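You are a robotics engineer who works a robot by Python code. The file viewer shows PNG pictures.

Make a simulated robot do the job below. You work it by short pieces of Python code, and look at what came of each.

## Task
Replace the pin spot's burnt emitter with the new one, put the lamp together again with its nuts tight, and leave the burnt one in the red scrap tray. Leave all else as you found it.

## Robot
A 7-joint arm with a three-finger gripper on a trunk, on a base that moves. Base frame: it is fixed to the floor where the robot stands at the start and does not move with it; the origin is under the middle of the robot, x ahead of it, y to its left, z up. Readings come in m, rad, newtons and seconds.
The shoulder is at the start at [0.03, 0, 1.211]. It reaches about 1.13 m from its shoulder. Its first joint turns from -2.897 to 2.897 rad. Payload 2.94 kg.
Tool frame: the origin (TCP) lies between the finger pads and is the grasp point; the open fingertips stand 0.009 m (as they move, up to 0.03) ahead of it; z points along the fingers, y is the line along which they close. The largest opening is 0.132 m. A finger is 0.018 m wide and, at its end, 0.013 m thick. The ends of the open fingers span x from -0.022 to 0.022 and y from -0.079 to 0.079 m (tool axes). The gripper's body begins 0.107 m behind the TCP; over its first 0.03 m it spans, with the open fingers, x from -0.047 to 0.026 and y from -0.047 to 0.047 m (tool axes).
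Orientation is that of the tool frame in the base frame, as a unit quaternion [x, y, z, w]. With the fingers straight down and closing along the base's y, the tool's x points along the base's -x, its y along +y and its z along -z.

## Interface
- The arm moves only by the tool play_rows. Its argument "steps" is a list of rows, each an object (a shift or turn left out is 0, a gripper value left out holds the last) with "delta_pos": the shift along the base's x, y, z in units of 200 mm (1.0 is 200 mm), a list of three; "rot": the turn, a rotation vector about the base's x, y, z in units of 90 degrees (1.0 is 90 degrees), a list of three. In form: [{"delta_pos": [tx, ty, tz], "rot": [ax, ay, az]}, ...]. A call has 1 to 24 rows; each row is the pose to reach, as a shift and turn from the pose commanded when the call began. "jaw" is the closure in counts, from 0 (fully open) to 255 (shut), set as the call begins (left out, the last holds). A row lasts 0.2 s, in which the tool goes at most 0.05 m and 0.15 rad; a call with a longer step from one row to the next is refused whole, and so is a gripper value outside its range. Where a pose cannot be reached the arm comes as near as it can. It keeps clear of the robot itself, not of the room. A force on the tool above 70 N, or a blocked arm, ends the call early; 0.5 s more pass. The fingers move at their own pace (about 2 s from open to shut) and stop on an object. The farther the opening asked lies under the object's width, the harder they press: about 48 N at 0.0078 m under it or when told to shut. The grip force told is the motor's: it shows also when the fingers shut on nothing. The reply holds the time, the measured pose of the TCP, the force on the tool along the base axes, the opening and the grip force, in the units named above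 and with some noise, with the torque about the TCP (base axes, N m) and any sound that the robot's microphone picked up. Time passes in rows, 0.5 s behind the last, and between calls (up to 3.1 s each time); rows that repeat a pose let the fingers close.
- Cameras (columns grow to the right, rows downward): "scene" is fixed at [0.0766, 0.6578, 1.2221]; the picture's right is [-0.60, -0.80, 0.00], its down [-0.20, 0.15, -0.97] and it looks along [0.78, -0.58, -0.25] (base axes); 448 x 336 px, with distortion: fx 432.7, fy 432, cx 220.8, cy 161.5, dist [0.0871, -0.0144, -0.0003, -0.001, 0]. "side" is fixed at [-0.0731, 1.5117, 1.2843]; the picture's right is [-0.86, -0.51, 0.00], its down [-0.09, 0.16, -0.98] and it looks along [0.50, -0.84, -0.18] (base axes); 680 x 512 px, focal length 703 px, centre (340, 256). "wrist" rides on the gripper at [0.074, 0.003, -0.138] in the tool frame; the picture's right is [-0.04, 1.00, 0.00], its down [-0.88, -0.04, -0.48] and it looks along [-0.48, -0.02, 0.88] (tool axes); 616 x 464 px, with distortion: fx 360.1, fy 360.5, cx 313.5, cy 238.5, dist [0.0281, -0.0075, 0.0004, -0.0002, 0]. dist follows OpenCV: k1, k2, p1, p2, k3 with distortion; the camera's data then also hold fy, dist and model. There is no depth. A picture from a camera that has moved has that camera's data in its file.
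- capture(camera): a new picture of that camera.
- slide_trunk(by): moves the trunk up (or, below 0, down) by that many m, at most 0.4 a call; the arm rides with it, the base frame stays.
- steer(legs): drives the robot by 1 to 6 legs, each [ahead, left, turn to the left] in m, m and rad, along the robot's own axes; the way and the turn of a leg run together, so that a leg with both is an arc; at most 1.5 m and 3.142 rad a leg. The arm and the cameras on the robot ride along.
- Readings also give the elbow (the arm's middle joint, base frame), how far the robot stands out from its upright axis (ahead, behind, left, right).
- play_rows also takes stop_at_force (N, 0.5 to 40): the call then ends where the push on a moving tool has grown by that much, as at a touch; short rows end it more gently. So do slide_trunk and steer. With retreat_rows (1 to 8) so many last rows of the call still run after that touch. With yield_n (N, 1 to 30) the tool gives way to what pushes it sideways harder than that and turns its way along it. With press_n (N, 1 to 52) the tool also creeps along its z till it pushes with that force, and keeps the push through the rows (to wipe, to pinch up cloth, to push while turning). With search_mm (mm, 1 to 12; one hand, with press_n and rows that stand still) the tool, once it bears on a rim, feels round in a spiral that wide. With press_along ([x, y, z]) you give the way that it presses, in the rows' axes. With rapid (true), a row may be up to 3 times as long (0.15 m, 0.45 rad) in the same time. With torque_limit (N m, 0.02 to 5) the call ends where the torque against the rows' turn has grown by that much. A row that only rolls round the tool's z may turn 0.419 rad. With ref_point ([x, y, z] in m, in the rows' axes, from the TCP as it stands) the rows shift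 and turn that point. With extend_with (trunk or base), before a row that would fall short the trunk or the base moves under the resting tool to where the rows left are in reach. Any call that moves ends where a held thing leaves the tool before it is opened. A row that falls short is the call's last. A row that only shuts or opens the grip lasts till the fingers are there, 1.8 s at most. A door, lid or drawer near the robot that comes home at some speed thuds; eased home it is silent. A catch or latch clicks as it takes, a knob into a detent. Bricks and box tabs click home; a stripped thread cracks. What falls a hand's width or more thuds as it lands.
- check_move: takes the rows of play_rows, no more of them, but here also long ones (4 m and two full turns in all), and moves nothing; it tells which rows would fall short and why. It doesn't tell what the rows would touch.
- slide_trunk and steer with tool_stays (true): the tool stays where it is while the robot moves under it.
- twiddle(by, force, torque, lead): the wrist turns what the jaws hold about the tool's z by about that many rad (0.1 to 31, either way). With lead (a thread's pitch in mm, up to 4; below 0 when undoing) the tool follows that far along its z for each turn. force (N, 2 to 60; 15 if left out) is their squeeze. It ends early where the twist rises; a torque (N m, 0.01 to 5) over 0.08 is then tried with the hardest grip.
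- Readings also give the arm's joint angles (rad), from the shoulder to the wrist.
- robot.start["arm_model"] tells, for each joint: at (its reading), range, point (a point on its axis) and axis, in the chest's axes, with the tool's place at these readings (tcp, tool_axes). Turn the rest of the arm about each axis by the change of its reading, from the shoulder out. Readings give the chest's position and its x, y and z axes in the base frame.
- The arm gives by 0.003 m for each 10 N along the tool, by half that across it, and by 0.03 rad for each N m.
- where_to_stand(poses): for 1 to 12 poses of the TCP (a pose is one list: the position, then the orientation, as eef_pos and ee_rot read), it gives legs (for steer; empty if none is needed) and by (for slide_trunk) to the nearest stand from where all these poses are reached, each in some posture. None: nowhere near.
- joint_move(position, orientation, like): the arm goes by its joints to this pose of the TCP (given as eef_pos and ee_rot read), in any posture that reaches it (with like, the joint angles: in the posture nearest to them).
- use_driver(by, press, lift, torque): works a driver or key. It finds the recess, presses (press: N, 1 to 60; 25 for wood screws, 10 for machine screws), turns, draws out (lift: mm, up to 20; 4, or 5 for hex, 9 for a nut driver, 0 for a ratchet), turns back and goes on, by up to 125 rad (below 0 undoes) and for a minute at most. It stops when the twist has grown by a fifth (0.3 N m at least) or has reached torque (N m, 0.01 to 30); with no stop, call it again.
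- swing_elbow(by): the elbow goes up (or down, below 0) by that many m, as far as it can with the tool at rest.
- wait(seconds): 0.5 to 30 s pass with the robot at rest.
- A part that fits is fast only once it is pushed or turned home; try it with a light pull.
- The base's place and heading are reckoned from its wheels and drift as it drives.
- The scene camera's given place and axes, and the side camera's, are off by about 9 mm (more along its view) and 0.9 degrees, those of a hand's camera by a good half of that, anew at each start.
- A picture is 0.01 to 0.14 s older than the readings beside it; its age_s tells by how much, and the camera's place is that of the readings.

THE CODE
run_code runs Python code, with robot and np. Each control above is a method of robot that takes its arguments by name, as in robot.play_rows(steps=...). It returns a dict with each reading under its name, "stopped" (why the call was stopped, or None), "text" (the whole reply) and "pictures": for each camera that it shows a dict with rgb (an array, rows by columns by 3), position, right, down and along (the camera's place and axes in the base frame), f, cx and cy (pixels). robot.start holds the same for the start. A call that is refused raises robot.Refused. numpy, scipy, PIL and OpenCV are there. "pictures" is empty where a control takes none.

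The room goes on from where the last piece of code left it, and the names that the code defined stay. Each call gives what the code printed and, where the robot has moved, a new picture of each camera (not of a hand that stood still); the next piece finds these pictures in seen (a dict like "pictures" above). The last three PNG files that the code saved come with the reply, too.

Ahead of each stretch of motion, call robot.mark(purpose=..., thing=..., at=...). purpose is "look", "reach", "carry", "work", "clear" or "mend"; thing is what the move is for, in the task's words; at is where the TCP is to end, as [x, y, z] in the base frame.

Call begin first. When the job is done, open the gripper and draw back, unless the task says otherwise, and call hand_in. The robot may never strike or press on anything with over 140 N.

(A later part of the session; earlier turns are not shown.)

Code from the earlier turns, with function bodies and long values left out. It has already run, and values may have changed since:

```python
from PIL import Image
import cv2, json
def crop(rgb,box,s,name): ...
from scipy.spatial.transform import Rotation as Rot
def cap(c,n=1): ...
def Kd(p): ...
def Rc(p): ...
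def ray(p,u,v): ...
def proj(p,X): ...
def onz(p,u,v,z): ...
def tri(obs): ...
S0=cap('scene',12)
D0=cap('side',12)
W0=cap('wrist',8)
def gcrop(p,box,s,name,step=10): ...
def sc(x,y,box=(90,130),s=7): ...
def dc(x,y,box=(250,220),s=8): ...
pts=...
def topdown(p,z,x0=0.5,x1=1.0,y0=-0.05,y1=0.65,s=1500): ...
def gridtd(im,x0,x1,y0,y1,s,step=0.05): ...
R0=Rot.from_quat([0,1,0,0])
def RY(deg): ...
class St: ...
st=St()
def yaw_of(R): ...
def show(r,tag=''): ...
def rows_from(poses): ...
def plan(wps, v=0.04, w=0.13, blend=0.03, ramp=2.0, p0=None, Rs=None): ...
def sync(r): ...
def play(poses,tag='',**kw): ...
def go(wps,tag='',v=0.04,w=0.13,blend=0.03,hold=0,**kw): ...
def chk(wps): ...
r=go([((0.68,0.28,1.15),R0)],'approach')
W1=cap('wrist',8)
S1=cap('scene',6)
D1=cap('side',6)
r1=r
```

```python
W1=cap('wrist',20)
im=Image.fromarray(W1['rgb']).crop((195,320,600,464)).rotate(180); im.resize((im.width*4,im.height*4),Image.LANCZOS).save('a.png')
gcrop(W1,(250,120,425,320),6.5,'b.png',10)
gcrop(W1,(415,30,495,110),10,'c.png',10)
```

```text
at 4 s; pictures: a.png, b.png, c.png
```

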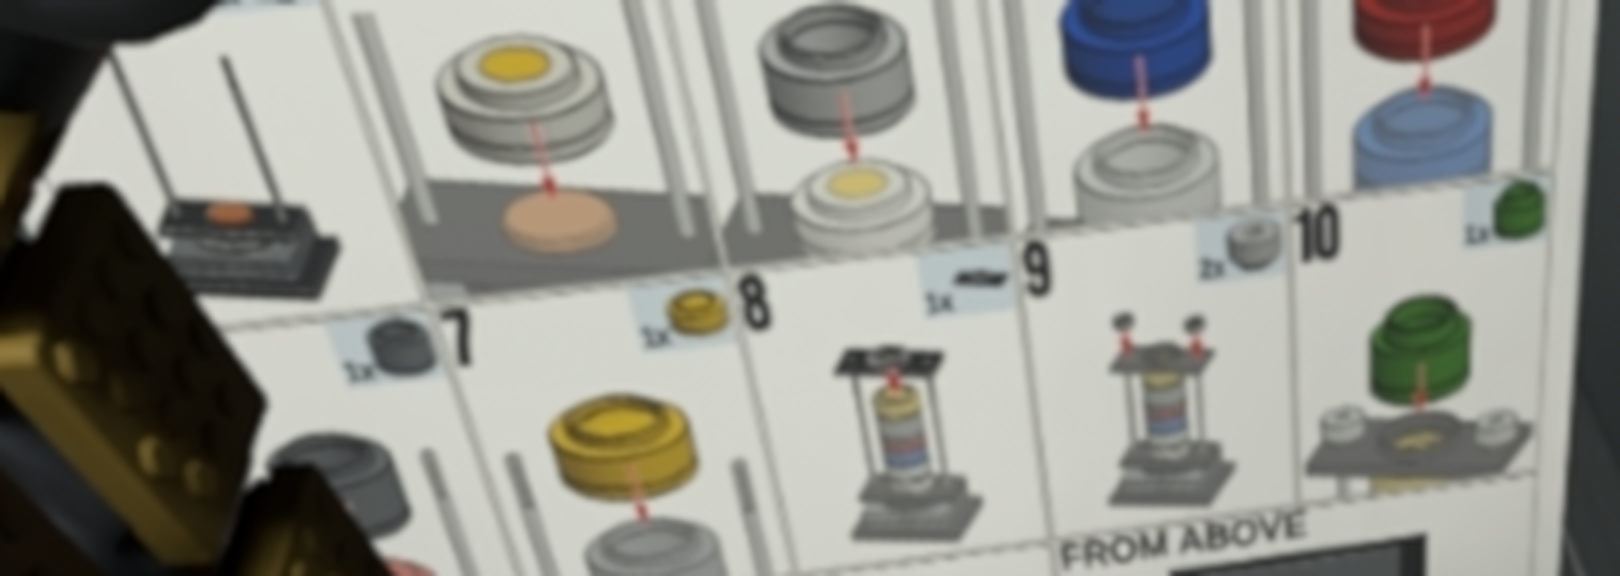

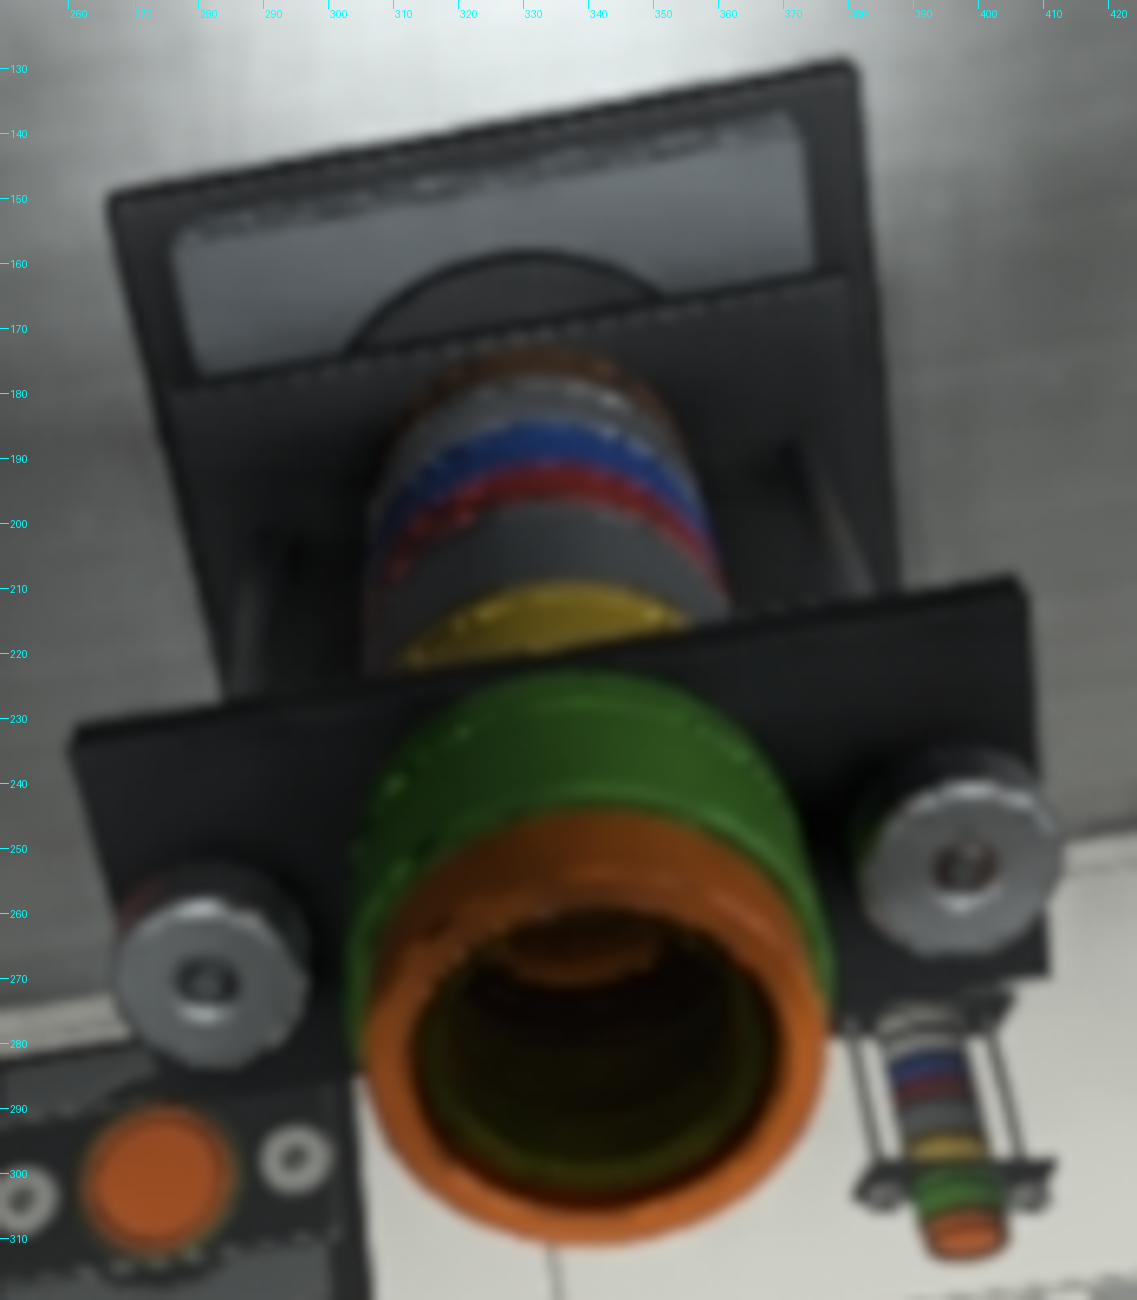

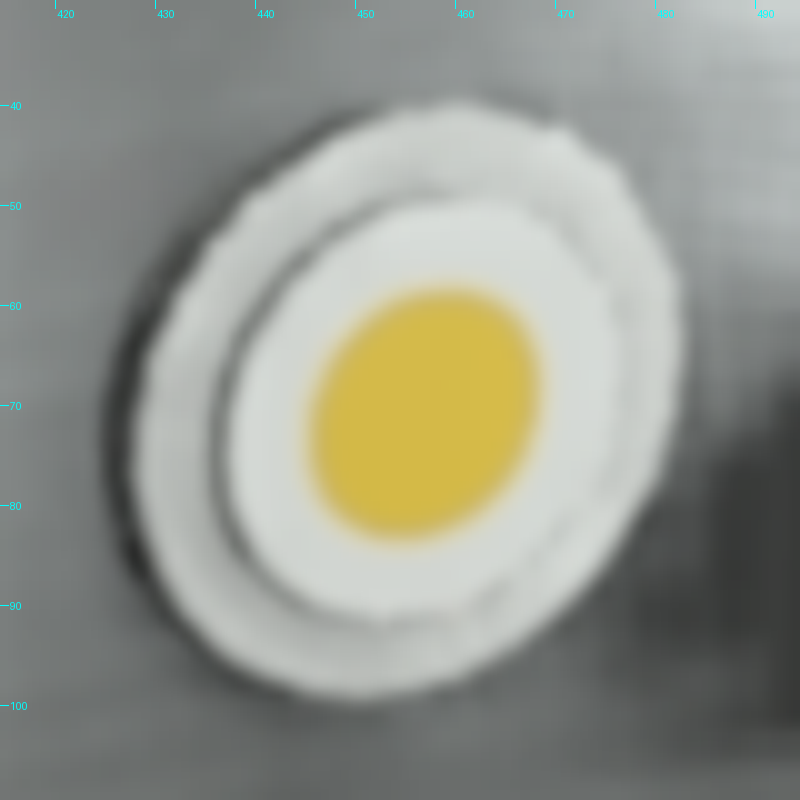

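```python
def wc(x,y,box=(250,120),s=6.5): return (box[0]+x/s-.5, box[1]+y/s-.5)
print('orange',tri([(W1,*wc(596,1058)),(S0,*sc(440,88)),(D0,*dc(387,94))]))
print('nutL',tri([(W1,*wc(964,870)),(S0,*sc(293,228)),(D0,*dc(305,233))]))
print('nutR',tri([(W1,*wc(208,984)),(S0,*sc(590,165))]))
print('emit',tri([(W1,457.1,70.9),(S0,*sc(192,1126)),(D0,*dc(508,1031))]))
print('base near',tri([(W1,*wc(855,56)),(S0,*sc(378,1003)),(D0,*dc(472,988))]))
print('base right',tri([(W1,*wc(107,190)),(S0,*sc(778,832)),(D0,*dc(686,852))]))
gcrop(S1,(110,0,240,125),8,'a.png'); gcrop(D1,(285,95,385,215),8,'b.png')
```

```text
orange (array([0.7592, 0.2972, 1.0641]), [array([ 1.2, -4. ]), array([ 2.1, -2.1]), array([-2.1,  0.9])])
nutL (array([0.7527, 0.344 , 1.0351]), [array([-0.1, -4.1]), array([ 1.4, -1.8]), array([-2. ,  0.6])])
nutR (array([0.7739, 0.2483, 1.0299]), [array([1.1, 0.8]), array([0.6, 0.1])])
emit (array([0.6348, 0.4314, 0.8693]), [array([ 0.4, -1.3]), array([1.7, 1.9]), array([-1.9, -1.4])])
base near (array([0.6934, 0.3586, 0.8495]), [array([ 0.6, -1.4]), array([1.8, 0.7]), array([-1.9, -0.7])])
base right (array([0.7133, 0.2225, 0.8481]), [array([ 2.9, -0.5]), array([3.8, 0.1]), array([-2.3, -0.4])])
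at 4 s; pictures: a.png, b.png
```

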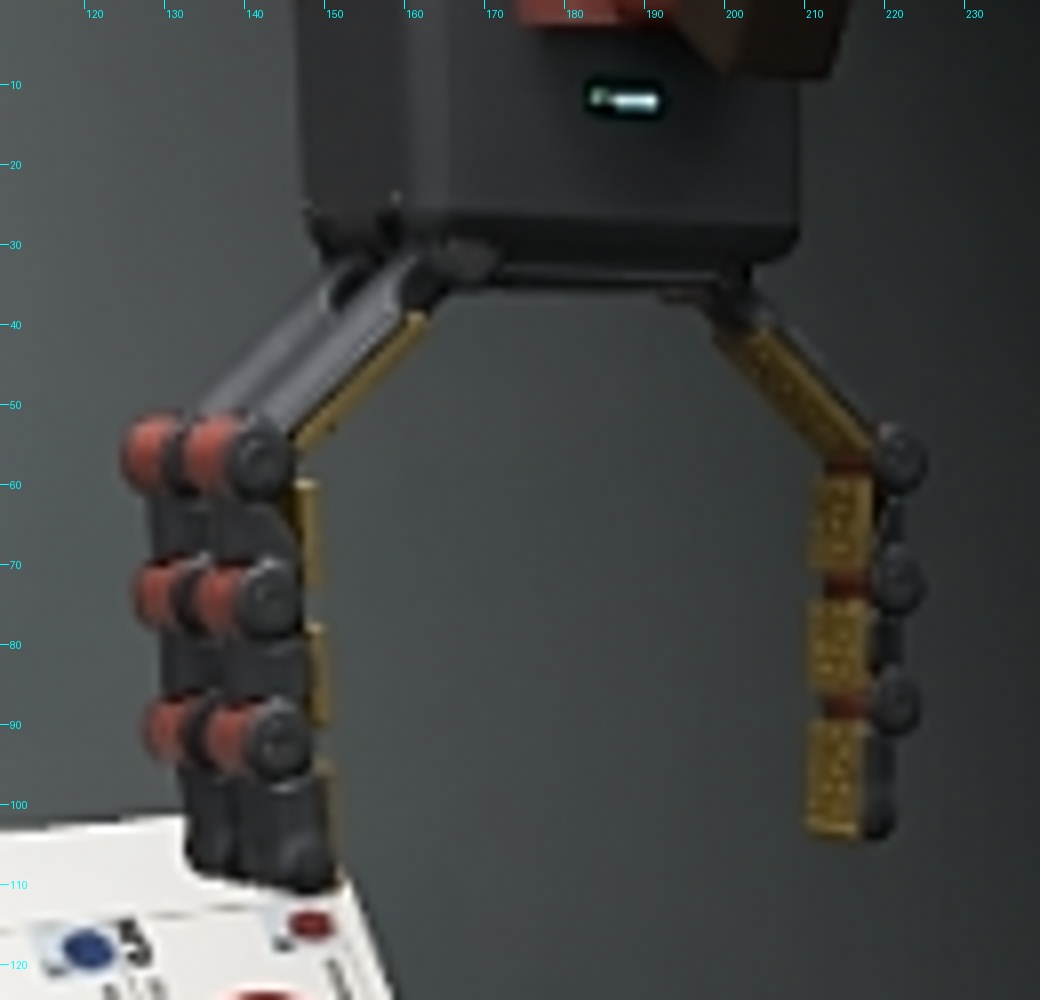

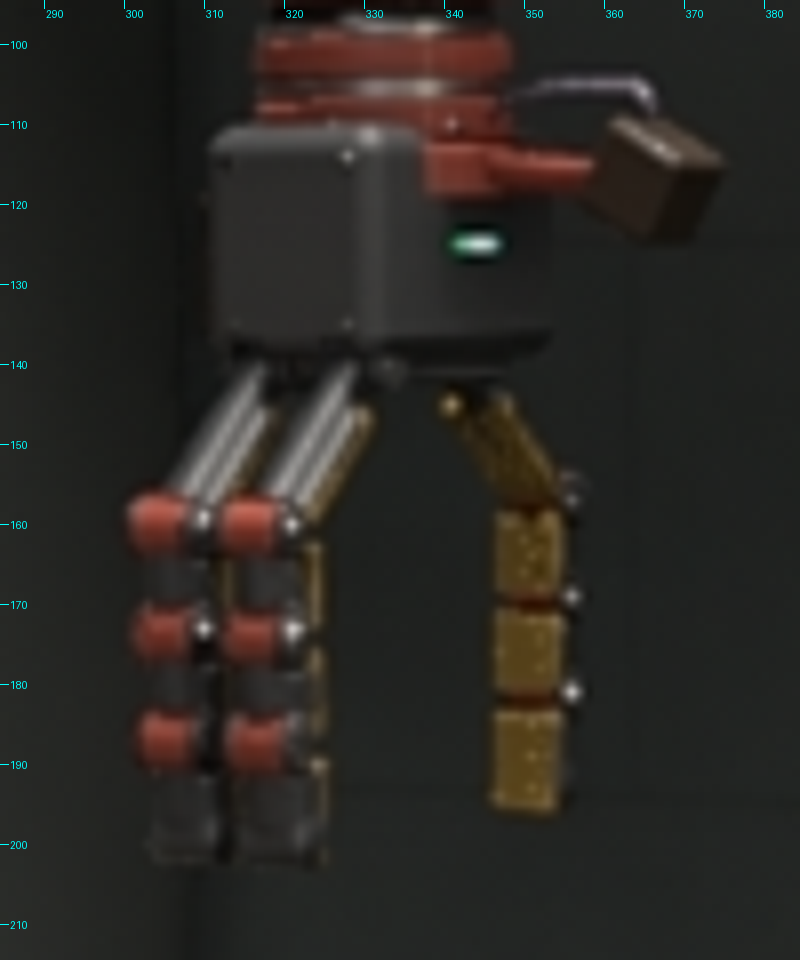

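```python
def bright(p,g=1.8): return (255*(p['rgb']/255.)**(1/g)).astype(np.uint8)
a=gcrop(bright(W1),(120,205,190,295),8,None); b=gcrop(bright(W1),(455,165,545,305),6,None)
im=Image.new('RGB',(a.width+b.width,max(a.height,b.height))); im.paste(a,(0,0)); im.paste(b,(a.width,0)); im.save('a.png')
def tool2base(r,x): return np.array(r['eef_pos'])+Rot.from_quat(r['ee_rot']).apply(x)
tp=np.array([[.009,-.066,.009],[-.009,-.066,.009],[.022,.066,.009],[.004,.066,.009],[-.004,.066,.009],[-.022,.066,.009]])
for nm,p,r in (('W1',W1,r1),('S1',S1,r1),('D1',D1,r1),('S0',S0,robot.start),('D0',D0,robot.start)): print(nm,np.round(proj(p,tool2base(r,tp)),1).tolist())
for p,r in ((W0,robot.start),(W1,r1)):
    R=Rot.from_quat(r['ee_rot']); print(R.inv().apply(p['position']-np.array(r['eef_pos'])), R.inv().as_matrix()@Rc(p))
print(robot.capture(camera='wrist').keys())
```

```text
W1 [[167.9, 221.5], [176.9, 256.1], [471.1, 181.9], [464.3, 220.6], [461.6, 236.4], [455.9, 269.6]]
S1 [[221.0, 97.3], [214.8, 96.4], [155.6, 103.6], [149.9, 102.4], [147.5, 101.9], [142.1, 100.8]]
D1 [[351.8, 193.7], [344.5, 193.3], [324.0, 199.5], [316.2, 199.1], [312.8, 198.8], [305.2, 198.4]]
S0 [[430.7, 136.8], [421.5, 135.3], [396.9, 146.8], [387.5, 145.1], [383.4, 144.3], [374.5, 142.7]]
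D0 [[486.1, 219.9], [479.2, 219.4], [472.3, 226.6], [465.0, 226.0], [461.7, 225.8], [454.5, 225.2]]
[ 0.0757  0.0025 -0.1379] [[-0.0415 -0.8791 -0.4749]
 [ 0.9992 -0.0354 -0.0218]
 [ 0.0024 -0.4754  0.8798]]
[ 0.0761  0.0021 -0.1366] [[-0.0422 -0.8795 -0.4739]
 [ 0.9991 -0.0363 -0.0215]
 [ 0.0017 -0.4744  0.8803]]
dict_keys(['stopped', 'text', 'taken', 'pictures'])
at 4 s; pictures: a.png
```

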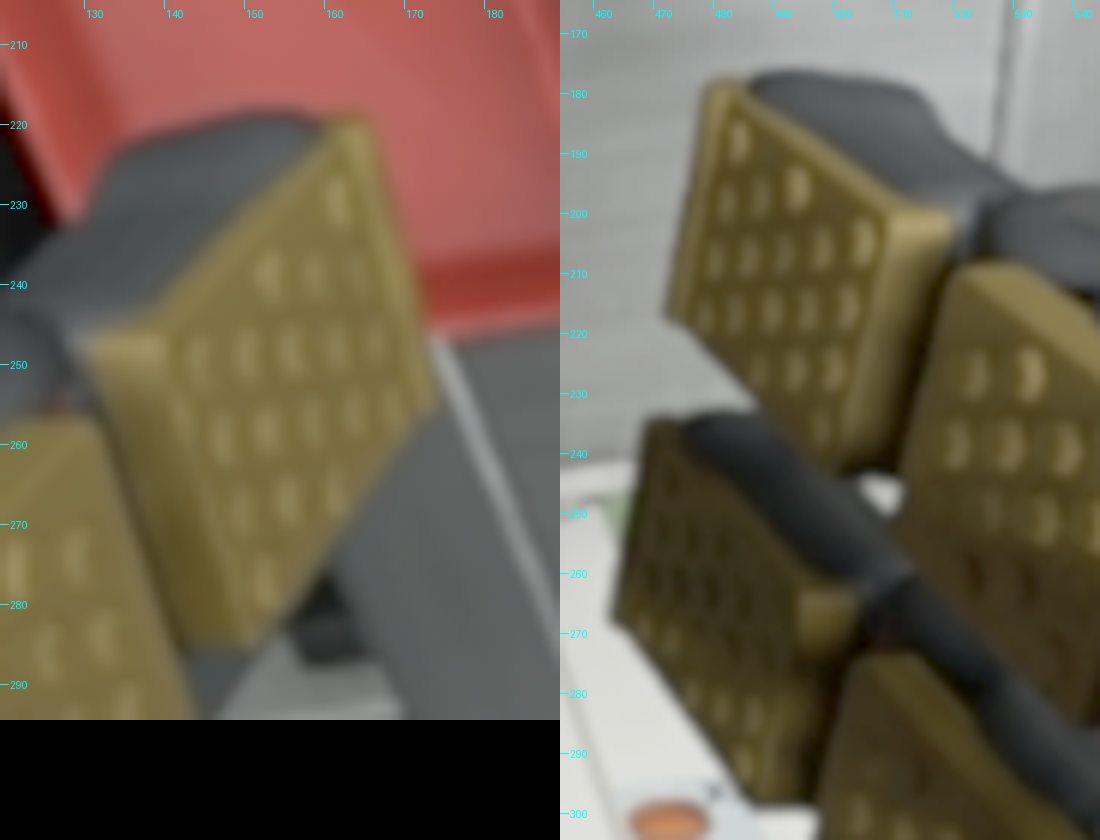

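```python
for i in range(5):
    p=robot.capture(camera='wrist')['pictures']['wrist']; print(p['position'],p['along'],p['right'],p['age_s'])
print(W0['position'],W0['along'],robot.start['pictures']['wrist']['position'])
print(r1['text'])
```

```text
[0.6036 0.2824 1.2884] [ 0.4739 -0.0215 -0.8803] [ 0.0422  0.9991 -0.0017] 0.035
[0.6036 0.2824 1.2884] [ 0.4739 -0.0215 -0.8803] [ 0.0422  0.9991 -0.0017] 0.035
[0.6036 0.2824 1.2884] [ 0.4739 -0.0215 -0.8803] [ 0.0422  0.9991 -0.0017] 0.035
[0.6036 0.2824 1.2884] [ 0.4739 -0.0215 -0.8803] [ 0.0422  0.9991 -0.0017] 0.035
[0.6036 0.2824 1.2884] [ 0.4739 -0.0215 -0.8803] [ 0.0422  0.9991 -0.0017] 0.035
[ 0.4363 -0.0964  1.2022] [ 0.4749 -0.02   -0.8798] [ 0.4363 -0.0964  1.2022]
time: 4.0
eef_pos: [0.6797, 0.2803, 1.1518]
ee_rot: [0.0, 1.0, 0.0, 0.0]
ft_force: [1.1, -0.3, 0.4]
wrist_torque: [0.01, 0.03, 0.03]
finger_gap: 0.1321
gripper_force: 0.1
joint angles: [-0.407, 0.546, 0.215, 1.183, 0.0, 1.194, 0.405]
elbow: [0.3055, 0.1161, 1.5351]
joints allow a turn about the tool's z of: [2.618, -3.316]
trunk travel left (down, up): [-0.275, 0.265]
robot x, y, heading: [-0.003, 0.0008, -0.0]
stands out: [0.738, 0.27, 0.369, 0.27]
chest position: [0.0062, 0.0041, 1.2112]
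chest axes: [[1.0, 0.0, -0.0054], [0.0, 1.0, -0.003], [0.0054, 0.003, 1.0]]
at 4 s; pictures: none, as the robot has not moved
```

```python
LOG=[]
def campose():
    p=robot.capture(camera='wrist')['pictures']['wrist']; return p
CT=np.array([0.074,0.003,-0.138]); 
RCT=Rot.from_quat(r1['ee_rot']).inv().as_matrix()@Rc(W1)
def tcp_cam(p):
    R=Rot.from_matrix(Rc(p)@np.linalg.inv(RCT)); return p['position']-R.apply(CT),R
def jaw(w): return int(round(255*(1-w/0.132)))
robot.mark(purpose='reach',thing='green ring with the orange ring on it',at=[0.765,0.295,1.125])
r2=go([((0.765,0.295,1.125),RY(-84))],'over',jaw=jaw(0.078))
W2=cap('wrist',16); S2=cap('scene',8); D2=cap('side',8)
t,R=tcp_cam(W2); print(t,yaw_of(R),R.apply([0,0,1]))
gcrop(bright(W2,1.5),(190,40,450,400),3.5,'a.png',20)
```

```text
over t=7.3 pos [0.7645 0.2935 1.1286] yaw -84.00 z [-0.0015  0.0013 -1.    ] F [-0.4, 1.1, 0.3] T [-0.01, 0.0, -0.01] gap 0.0782 gf 0.1 stop: None
   | joints allow a turn about the tool's z of: [1.047, -4.712]
[0.7633 0.294  1.1281] -84.1990035732096 [-0.0004 -0.0029 -1.    ]
at 7 s; pictures: scene, wrist, side, a.png
```

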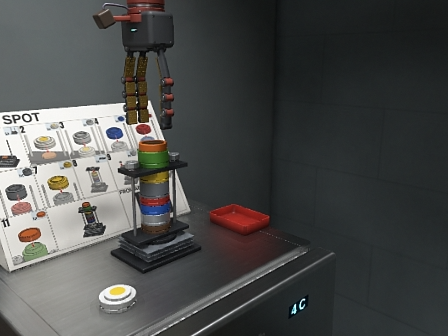

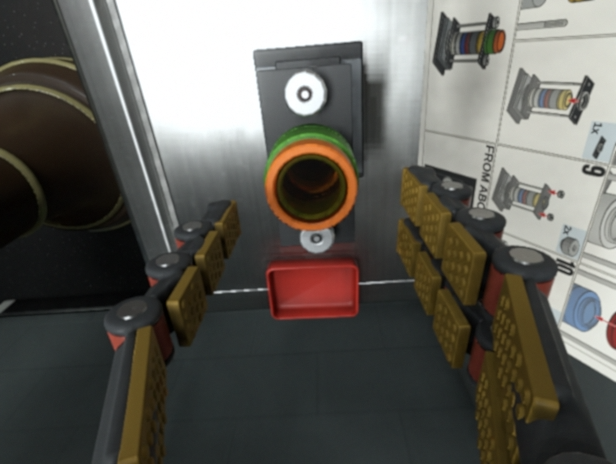

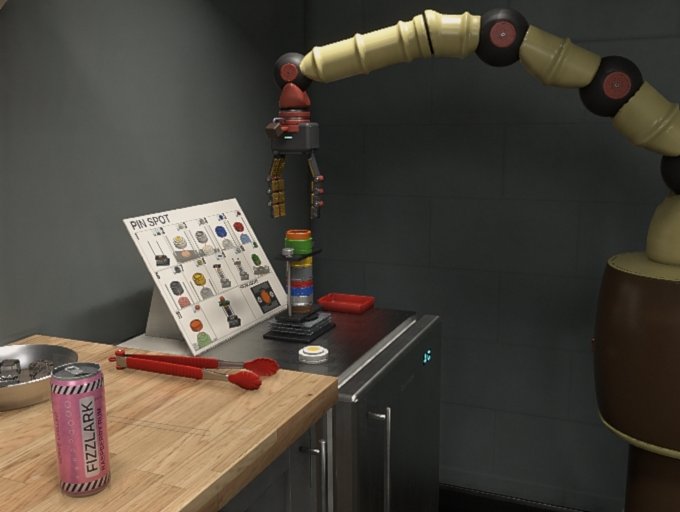

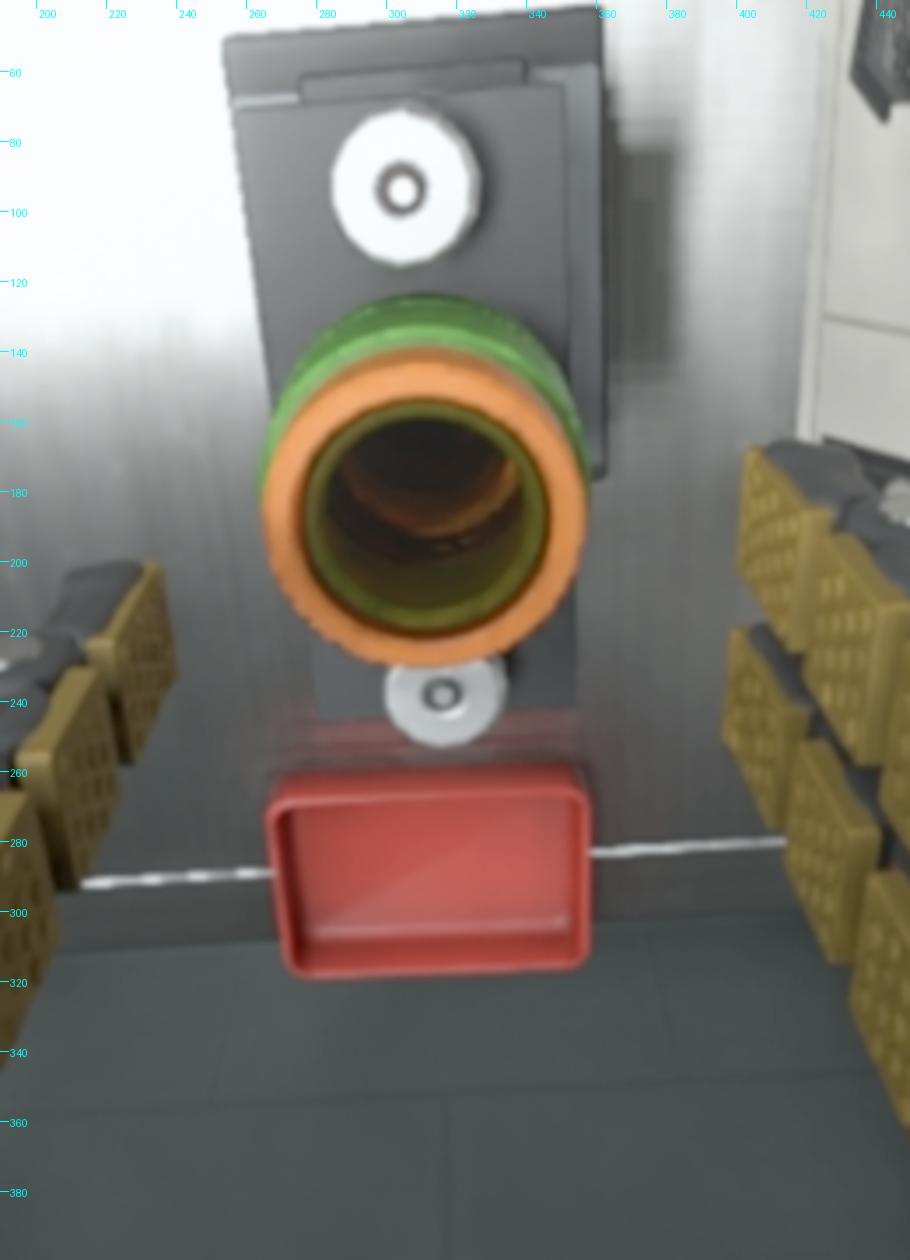

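```python
print(r2['text'])
gcrop(bright(W2,1.3),(245,35,375,265),6,'a.png',10)
gcrop(bright(S2,1.3),(110,40,200,180),8,'b.png',10)
gcrop(bright(D2,1.3),(255,140,345,270),8,'c.png',10)
```

```text
time: 7.3
eef_pos: [0.7645, 0.2935, 1.1286]
ee_rot: [0.669, 0.743, 0.0, -0.001]
ft_force: [-0.4, 1.1, 0.3]
wrist_torque: [-0.01, 0.0, -0.01]
finger_gap: 0.0782
gripper_force: 0.1
joint angles: [-0.379, 0.834, 0.113, 0.857, 0.002, 1.332, 1.848]
elbow: [0.3761, 0.1366, 1.4545]
joints allow a turn about the tool's z of: [1.047, -4.712]
trunk travel left (down, up): [-0.275, 0.265]
robot x, y, heading: [-0.003, 0.0008, -0.0]
stands out: [0.827, 0.27, 0.389, 0.27]
chest position: [0.0079, 0.0051, 1.211]
chest axes: [[1.0, 0.0, -0.0061], [0.0, 1.0, -0.0033], [0.0061, 0.0033, 1.0]]
at 7 s; pictures: a.png, b.png, c.png
```

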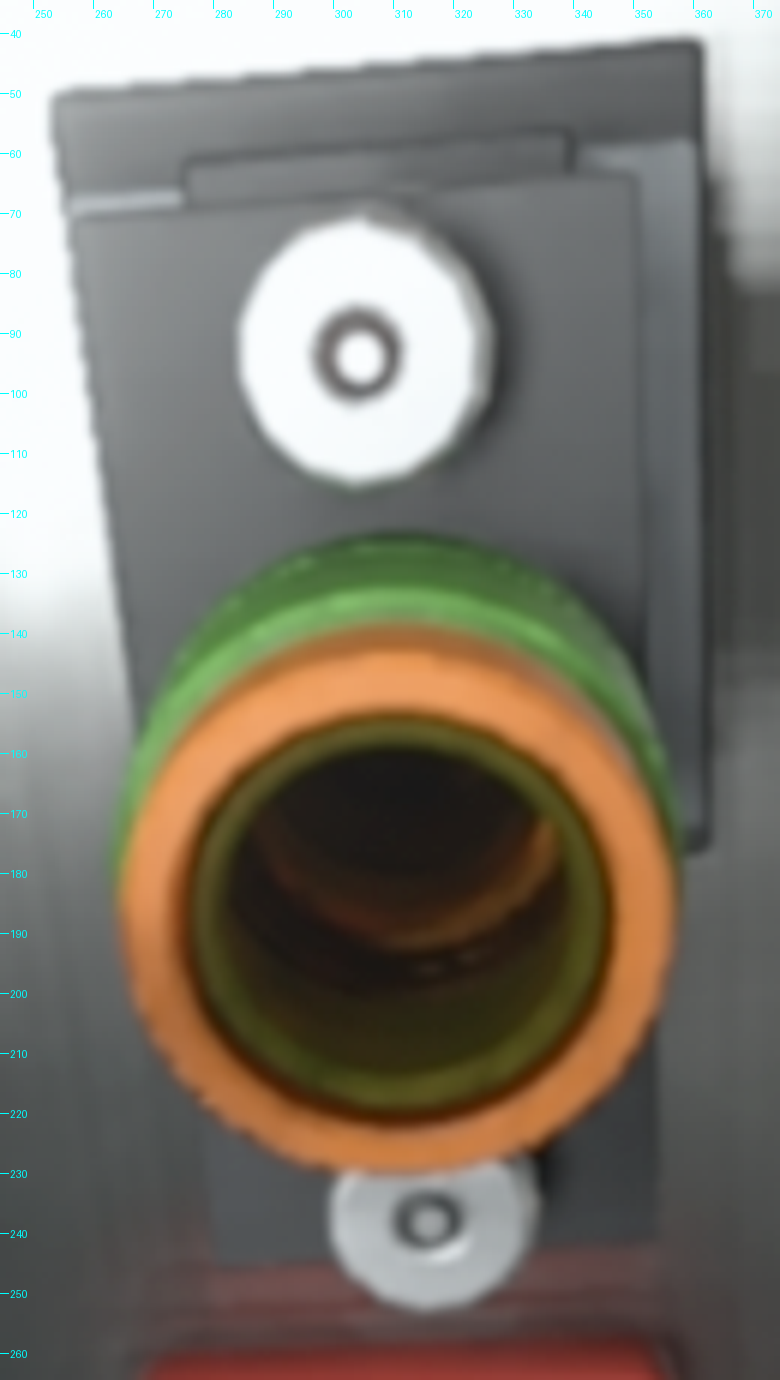

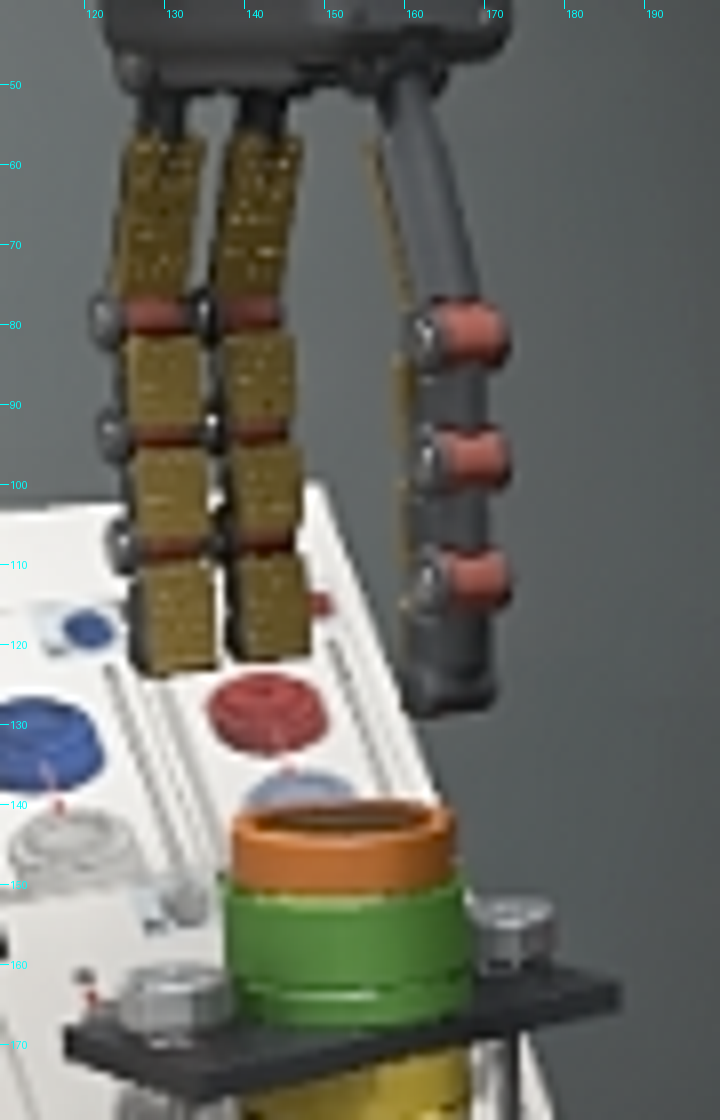

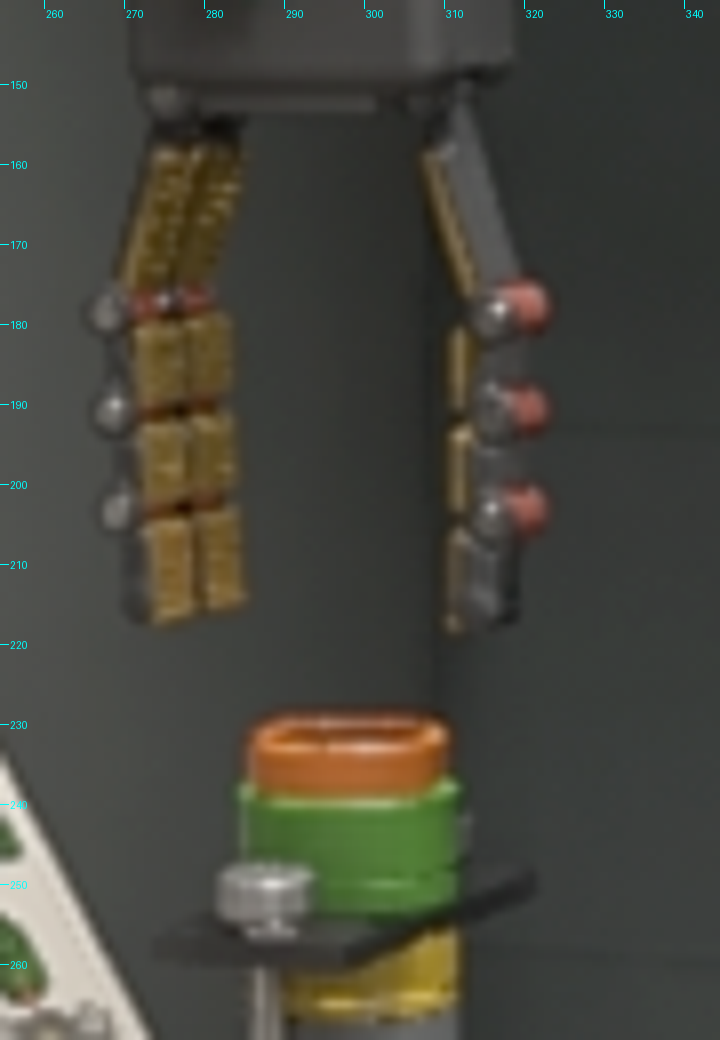

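```python
from scipy.optimize import least_squares
def cc(box,s): return lambda x,y:(box[0]+x/s-.5, box[1]+y/s-.5)
w2=cc((245,35),6); s2=cc((110,40),8); d2=cc((255,140),8); s1=cc((110,0),8); d1=cc((285,95),8); s0=cc((340,0),7); d0=cc((440,90),8); w2b=cc((190,40),3.5)
def corr(p,x):
    q=dict(p); R=Rc(p); q['position']=np.array(p['position'])+R@x[:3]; R2=R@Rot.from_rotvec(x[3:6]).as_matrix()
    q['right'],q['down'],q['along']=R2.T; return q
CAM={'S':S0,'D':D0,'W0':W0,'W1':W1,'W2':W2}
OBS={'nutL':[('W1',wc(964,870)),('W2',w2(358,355)),('S',sc(293,228)),('D',dc(305,233))],
'nutR':[('W1',wc(208,984)),('W2',w2(428,1220)),('S',sc(590,165))],
'emit':[('W1',(457.1,70.9)),('S',sc(192,1126)),('D',dc(508,1031))],
'tp_nl':[('W1',wc(1027,590)),('W2',w2(72,216)),('S',sc(313,318)),('D',dc(385,310))],
'tp_nr':[('W1',wc(68,747)),('W2',w2(217,1265)),('S',sc(684,230)),('D',dc(578,230))],
'tp_fl':[('W1',wc(1050,975)),('W2',w2(638,171)),('S',sc(196,270))],
'lp_nl':[('W1',wc(848,272)),('W2',w2(184,158)),('S',sc(338,795)),('D',dc(405,797))],
'lp_fl':[('W2',w2(574,128)),('S',sc(217,735)),('D',dc(200,765))],
'b_nl':[('W1',wc(858,60)),('W2',w2(51,92)),('S',sc(378,982)),('D',dc(472,968))],
'b_nr':[('W1',wc(105,195)),('S',sc(778,816)),('D',dc(686,835))],
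'b_fl':[('W2',w2(703,36)),('S',sc(147,850)),('D',dc(107,925))],
'sheetBR':[('W1',(212.3,280.8)),('W0',(481,403)),('S',(190.5,211))],
'sheet_or':[('W1',wc(158,1180)),('W0',(562.3,433.3)),('D',dc(126,614))],
}
# fingertip observations: (camera, reading, tool point with z=None -> tip parameter index)
FO=[('W1',r1,(.009,-.066,0),(166,219)),('W1',r1,(-.009,-.066,0),(174.5,255.5)),('W1',r1,(.022,.066,0),(478,178.5)),('W1',r1,(.004,.066,0),(471.5,217.5)),('W1',r1,(-.004,.066,0),(468.5,234.5)),('W1',r1,(-.022,.066,0),(463,268)),
('W2',r2,(.009,-.0391,1),w2b(163,563)),('W2',r2,(-.009,-.0391,1),w2b(179,680)),('W2',r2,(.022,.0391,1),w2b(745,447)),('W2',r2,(.004,.0391,1),w2b(736,573)),('W2',r2,(-.004,.0391,1),w2b(731,627)),('W2',r2,(-.022,.0391,1),w2b(723,735)),
('S',r1,(.009,-.066,0),s1(856,838)),('S',r1,(-.009,-.066,0),s1(806,831)),('S',r1,(.022,.066,0),s1(340,888)),
('D',r1,(.009,-.066,0),d1(556,812)),('D',r1,(-.009,-.066,0),d1(492,807)),('D',r1,(.022,.066,0),d1(327,862)),
('S',robot.start,(.009,-.066,0),s0(560,994)),('S',robot.start,(-.009,-.066,0),s0(496,984)),
('D',robot.start,(.009,-.066,0),d0(392,1038)),('D',robot.start,(-.009,-.066,0),d0(333,1034)),
('S',r2,(.022,.0391,1),s2(153,673)),('S',r2,(.004,.0391,1),s2(218,668)),('S',r2,(-.004,.0391,1),s2(248,662)),('S',r2,(-.022,.0391,1),s2(311,656)),
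('D',r2,(.022,.0391,1),d2(153,624)),('D',r2,(-.022,.0391,1),d2(248,604)),('D',r2,(.009,-.0391,1),d2(445,632))]
CIR=[('W2',[w2(169,915),w2(617,915),w2(397,710),w2(397,1127)]),('W1',[wc(410,1058),wc(783,1058),wc(596,905),wc(596,1211)])]
names=list(OBS)
def unpack(x):
    cams={k:corr(v,x[0:6] if k=='S' else x[6:12] if k=='D' else x[12:18]) for k,v in CAM.items()}
    return cams,x[18:20],x[20],x[21:25],{n:x[25+3*i:28+3*i] for i,n in enumerate(names)}
def res(x,vb=False):
    cams,tip,dy,cir,pt=unpack(x); out=[]
    for n in names:
        for c,uv in OBS[n]:
            e=proj(cams[c],pt[n])[0]-uv; out+=list(e/0.6)
            if vb: print(n,c,np.round(e,1))
    for c,r,t,uv in FO:
        e=proj(cams[c],tool2base(r,[t[0],t[1]+np.sign(t[1])*dy,tip[t[2]]]))[0]-uv; out+=list(e/(1.0 if c[0]=='W' else 0.8))
        if vb: print('F',c,t,np.round(e,1))
    for c,ps in CIR:
        for uv in ps:
            e=np.linalg.norm(onz(cams[c],*uv,cir[2])[:2]-cir[:2])-cir[3]; out.append(e/0.0004)
            if vb: print('C',c,round(e*1000,2))
    for c,uv in (('S',sc(440,88)),('D',dc(387,94))): out+=list((proj(cams[c],cir[:3])[0]-uv)/0.7)
    out+=list(x[0:3]/.009)+list(x[3:6]/.012)+list(x[6:9]/.009)+list(x[9:12]/.012)+list(x[12:15]/.004)+list(x[15:18]/.007)+[(tip[0]-.009)/.001,(tip[1]-.028)/.003,dy/.0007]
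    out+=[(pt['nutL'][2]-pt['nutR'][2])/.0003,(pt['tp_nl'][2]-pt['tp_nr'][2])/.0003,(pt['tp_nl'][2]-pt['tp_fl'][2])/.0003,(pt['b_nl'][2]-pt['b_nr'][2])/.0005,(pt['b_nl'][2]-pt['b_fl'][2])/.0005]
    return np.array(out)
x0=np.r_[np.zeros(18),.009,.028,0,[.765,.295,1.064,.018],np.concatenate([tri([(CAM[c],*uv) for c,uv in OBS[n]])[0] for n in names])]
sol=least_squares(res,x0,x_scale=0.01,loss='soft_l1'); X=sol.x; res(X,True)
cams,tip,dy,cir,pt=unpack(X); print(X[:18].reshape(3,6),tip,dy,cir); 
for n in pt: print(n,pt[n])
d=pt['nutL']-pt['nutR']; print(np.linalg.norm(d),np.degrees(np.arctan2(-d[0],d[1])),(pt['nutL']+pt['nutR'])/2)
```

```text
nutL W1 [-0.2  0.2]
nutL W2 [-0.1 -0.2]
nutL S [-0.  -0.7]
nutL D [0.3 0.1]
nutR W1 [-0.6 -0.1]
nutR W2 [ 0.  -0.2]
nutR S [-0.8  0.2]
emit W1 [0.1 0.1]
emit S [0.2 0.2]
emit D [-0.1 -0.2]
tp_nl W1 [0.1 0.4]
tp_nl W2 [-0.3 -0. ]
tp_nl S [ 0.4 -0.7]
tp_nl D [-0.2 -0. ]
tp_nr W1 [-0.3  0. ]
tp_nr W2 [ 0.2 -0.6]
tp_nr S [0.3 0.1]
tp_nr D [0.3 0.2]
tp_fl W1 [-0.2  0.2]
tp_fl W2 [-0.1 -0. ]
tp_fl S [-0.5  0.4]
lp_nl W1 [ 0.4 -0. ]
lp_nl W2 [0.  0.1]
lp_nl S [1. 0.]
lp_nl D [-0.4  0.1]
lp_fl W2 [ 0.  -0.1]
lp_fl S [ 0.4 -1. ]
lp_fl D [0.1 1. ]
b_nl W1 [-0.1  0.1]
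b_nl W2 [-0.   0.1]
b_nl S [-0.4  0.3]
b_nl D [ 0.4 -0. ]
b_nr W1 [0.4 0.3]
b_nr S [0.5 0.2]
b_nr D [ 0.5 -0.8]
b_fl W2 [ 0.1 -0. ]
b_fl S [0.1 0.3]
b_fl D [ 0.  -0.2]
sheetBR W1 [0.2 0.1]
sheetBR W0 [-0.  -0.2]
sheetBR S [ 0.3 -0.3]
sheet_or W1 [-0.1  0.4]
sheet_or W0 [ 0.1 -0.3]
sheet_or D [0.1 0. ]
F W1 (0.009, -0.066, 0) [0.8 2.1]
F W1 (-0.009, -0.066, 0) [1.8 0.6]
F W1 (0.022, 0.066, 0) [0.1 0.7]
F W1 (0.004, 0.066, 0) [-0.6  1.4]
F W1 (-0.004, 0.066, 0) [-0.5  0.6]
F W1 (-0.022, 0.066, 0) [-1.   0.9]
F W2 (0.009, -0.0391, 1) [-0.4 -0.5]
F W2 (-0.009, -0.0391, 1) [ 0.6 -0.7]
F W2 (0.022, 0.0391, 1) [ 1.  -1.9]
F W2 (0.004, 0.0391, 1) [ 0.9 -1.3]
F W2 (-0.004, 0.0391, 1) [ 1.3 -1.6]
F W2 (-0.022, 0.0391, 1) [ 1.3 -0.8]
F S (0.009, -0.066, 0) [-0.7  0.1]
F S (-0.009, -0.066, 0) [-0.5  0.1]
F S (0.022, 0.066, 0) [-0.1  0.2]
F D (0.009, -0.066, 0) [-0.9 -0.2]
F D (-0.009, -0.066, 0) [-0.3  0.1]
F D (0.022, 0.066, 0) [-0.2  0.1]
F S (0.009, -0.066, 0) [-0.2  0.7]
F S (-0.009, -0.066, 0) [0.2 0.7]
F D (0.009, -0.066, 0) [-0.3  0.6]
F D (-0.009, -0.066, 0) [0.1 0.7]
F S (0.022, 0.0391, 1) [-0.4 -0.2]
F S (0.004, 0.0391, 1) [-0.2 -0.5]
F S (-0.004, 0.0391, 1) [-0.3 -0.2]
F S (-0.022, 0.0391, 1) [-0.2 -0.4]
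F D (0.022, 0.0391, 1) [ 0.4 -0.6]
F D (-0.022, 0.0391, 1) [-1.2 -0.6]
F D (0.009, -0.0391, 1) [ 0.3 -0.7]
C W2 -0.02
C W2 0.36
C W2 -0.38
C W2 0.15
C W1 -0.29
C W1 0.17
C W1 0.15
C W1 -0.2
[[ 0.0017  0.0013 -0.0199  0.0137  0.0097  0.0035]
 [-0.002  -0.0097  0.0083 -0.0029 -0.0013  0.0117]
 [-0.0001 -0.0008  0.0034 -0.007  -0.0057  0.0036]] [0.0091 0.0258] 0.0002973825796793402 [0.7595 0.2936 1.071  0.0209]
nutL [0.7537 0.3399 1.0424]
nutR [0.7657 0.2469 1.0424]
emit [0.6401 0.427  0.8724]
tp_nl [0.7245 0.349  1.0265]
tp_nr [0.7401 0.2306 1.0266]
tp_fl [0.78   0.3559 1.0265]
lp_nl [0.7232 0.3477 0.8988]
lp_fl [0.7814 0.3551 0.8994]
b_nl [0.6974 0.354  0.8589]
b_nr [0.7152 0.2184 0.8588]
b_fl [0.8037 0.3678 0.8589]
sheetBR [0.9026 0.1191 0.856 ]
sheet_or [0.9129 0.2111 0.8953]
0.09376449780399446 7.345735953499887 [0.7597 0.2934 1.0424]
at 7 s; pictures: none, as the robot has not moved
```

```python
XS,XD,XW=X[0:6].copy(),X[6:12].copy(),X[12:18].copy()
def C(p,c): return corr(p,{'scene':XS,'side':XD,'wrist':XW}[c])
def capc(c,n=8): return C(cap(c,n),c)
L0=np.array([0.7596,0.2935]); LY=7.4
uN=np.array([np.cos(np.radians(LY)),np.sin(np.radians(LY)),0]); uA=np.array([-uN[1],uN[0],0])
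def sample(p,P3):
    uv=proj(p,P3.reshape(-1,3)).reshape(P3.shape[:-1]+(2,)).astype(np.float32)
    return cv2.remap(p['rgb'],uv[...,0],uv[...,1],cv2.INTER_CUBIC)
def elev(p,c,z0,z1,half=0.07,s=5000,off=0.0,g=1.4):
    # picture laid on the upright plane through c that faces the camera (moved off toward the camera)
    v=np.r_[c[:2]-p['position'][:2],0]; v/=np.linalg.norm(v); rt=np.array([v[1],-v[0],0])
    a=np.arange(-half,half,1/s); z=np.arange(z1,z0,-1/s); A,Z=np.meshgrid(a,z)
    P3=np.r_[c[:2],0]-v*off+A[...,None]*rt+Z[...,None]*np.array([0,0,1.])
    im=sample(p,P3); im=(255*(im/255.)**(1/g)).astype(np.uint8).copy()
    for zz in np.arange(np.ceil(z0/.005)*.005,z1,.005):
        r=int(round((z1-zz)*s)); big=abs(zz/.01-round(zz/.01))<.01
        cv2.line(im,(0,r),(14 if big else 7,r),(0,255,255),1); cv2.line(im,(im.shape[1]//2-4,r),(im.shape[1]//2+4,r),(0,255,255),1)
        if big: cv2.putText(im,'%.2f'%zz,(16,r+4),0,0.4,(0,255,255))
    for aa in np.arange(-np.floor(half/.01)*.01,half,.01):
        c_=int(round((aa+half)*s)); cv2.line(im,(c_,0),(c_,10),(0,255,255),1); cv2.putText(im,'%d'%round(aa*1000),(c_-8,22),0,0.4,(0,255,255))
    return im
Sc,Dc=C(S0,'scene'),C(D0,'side')
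Image.fromarray(np.hstack([elev(Sc,L0,0.84,1.085,off=0.026),elev(Dc,L0,0.84,1.085,off=0.026)])).save('a.png')
Image.fromarray(np.hstack([elev(Sc,L0,0.84,1.085),elev(Dc,L0,0.84,1.085)])).save('b.png')
E0=pt['emit']
Image.fromarray(np.vstack([np.hstack([elev(Sc,E0,0.83,0.9,half=.04,s=8000,off=o),elev(Dc,E0,0.83,0.9,half=.04,s=8000,off=o)]) for o in (0,.026)])).save('c.png')
```

```text
at 7 s; pictures: a.png, b.png, c.png
```

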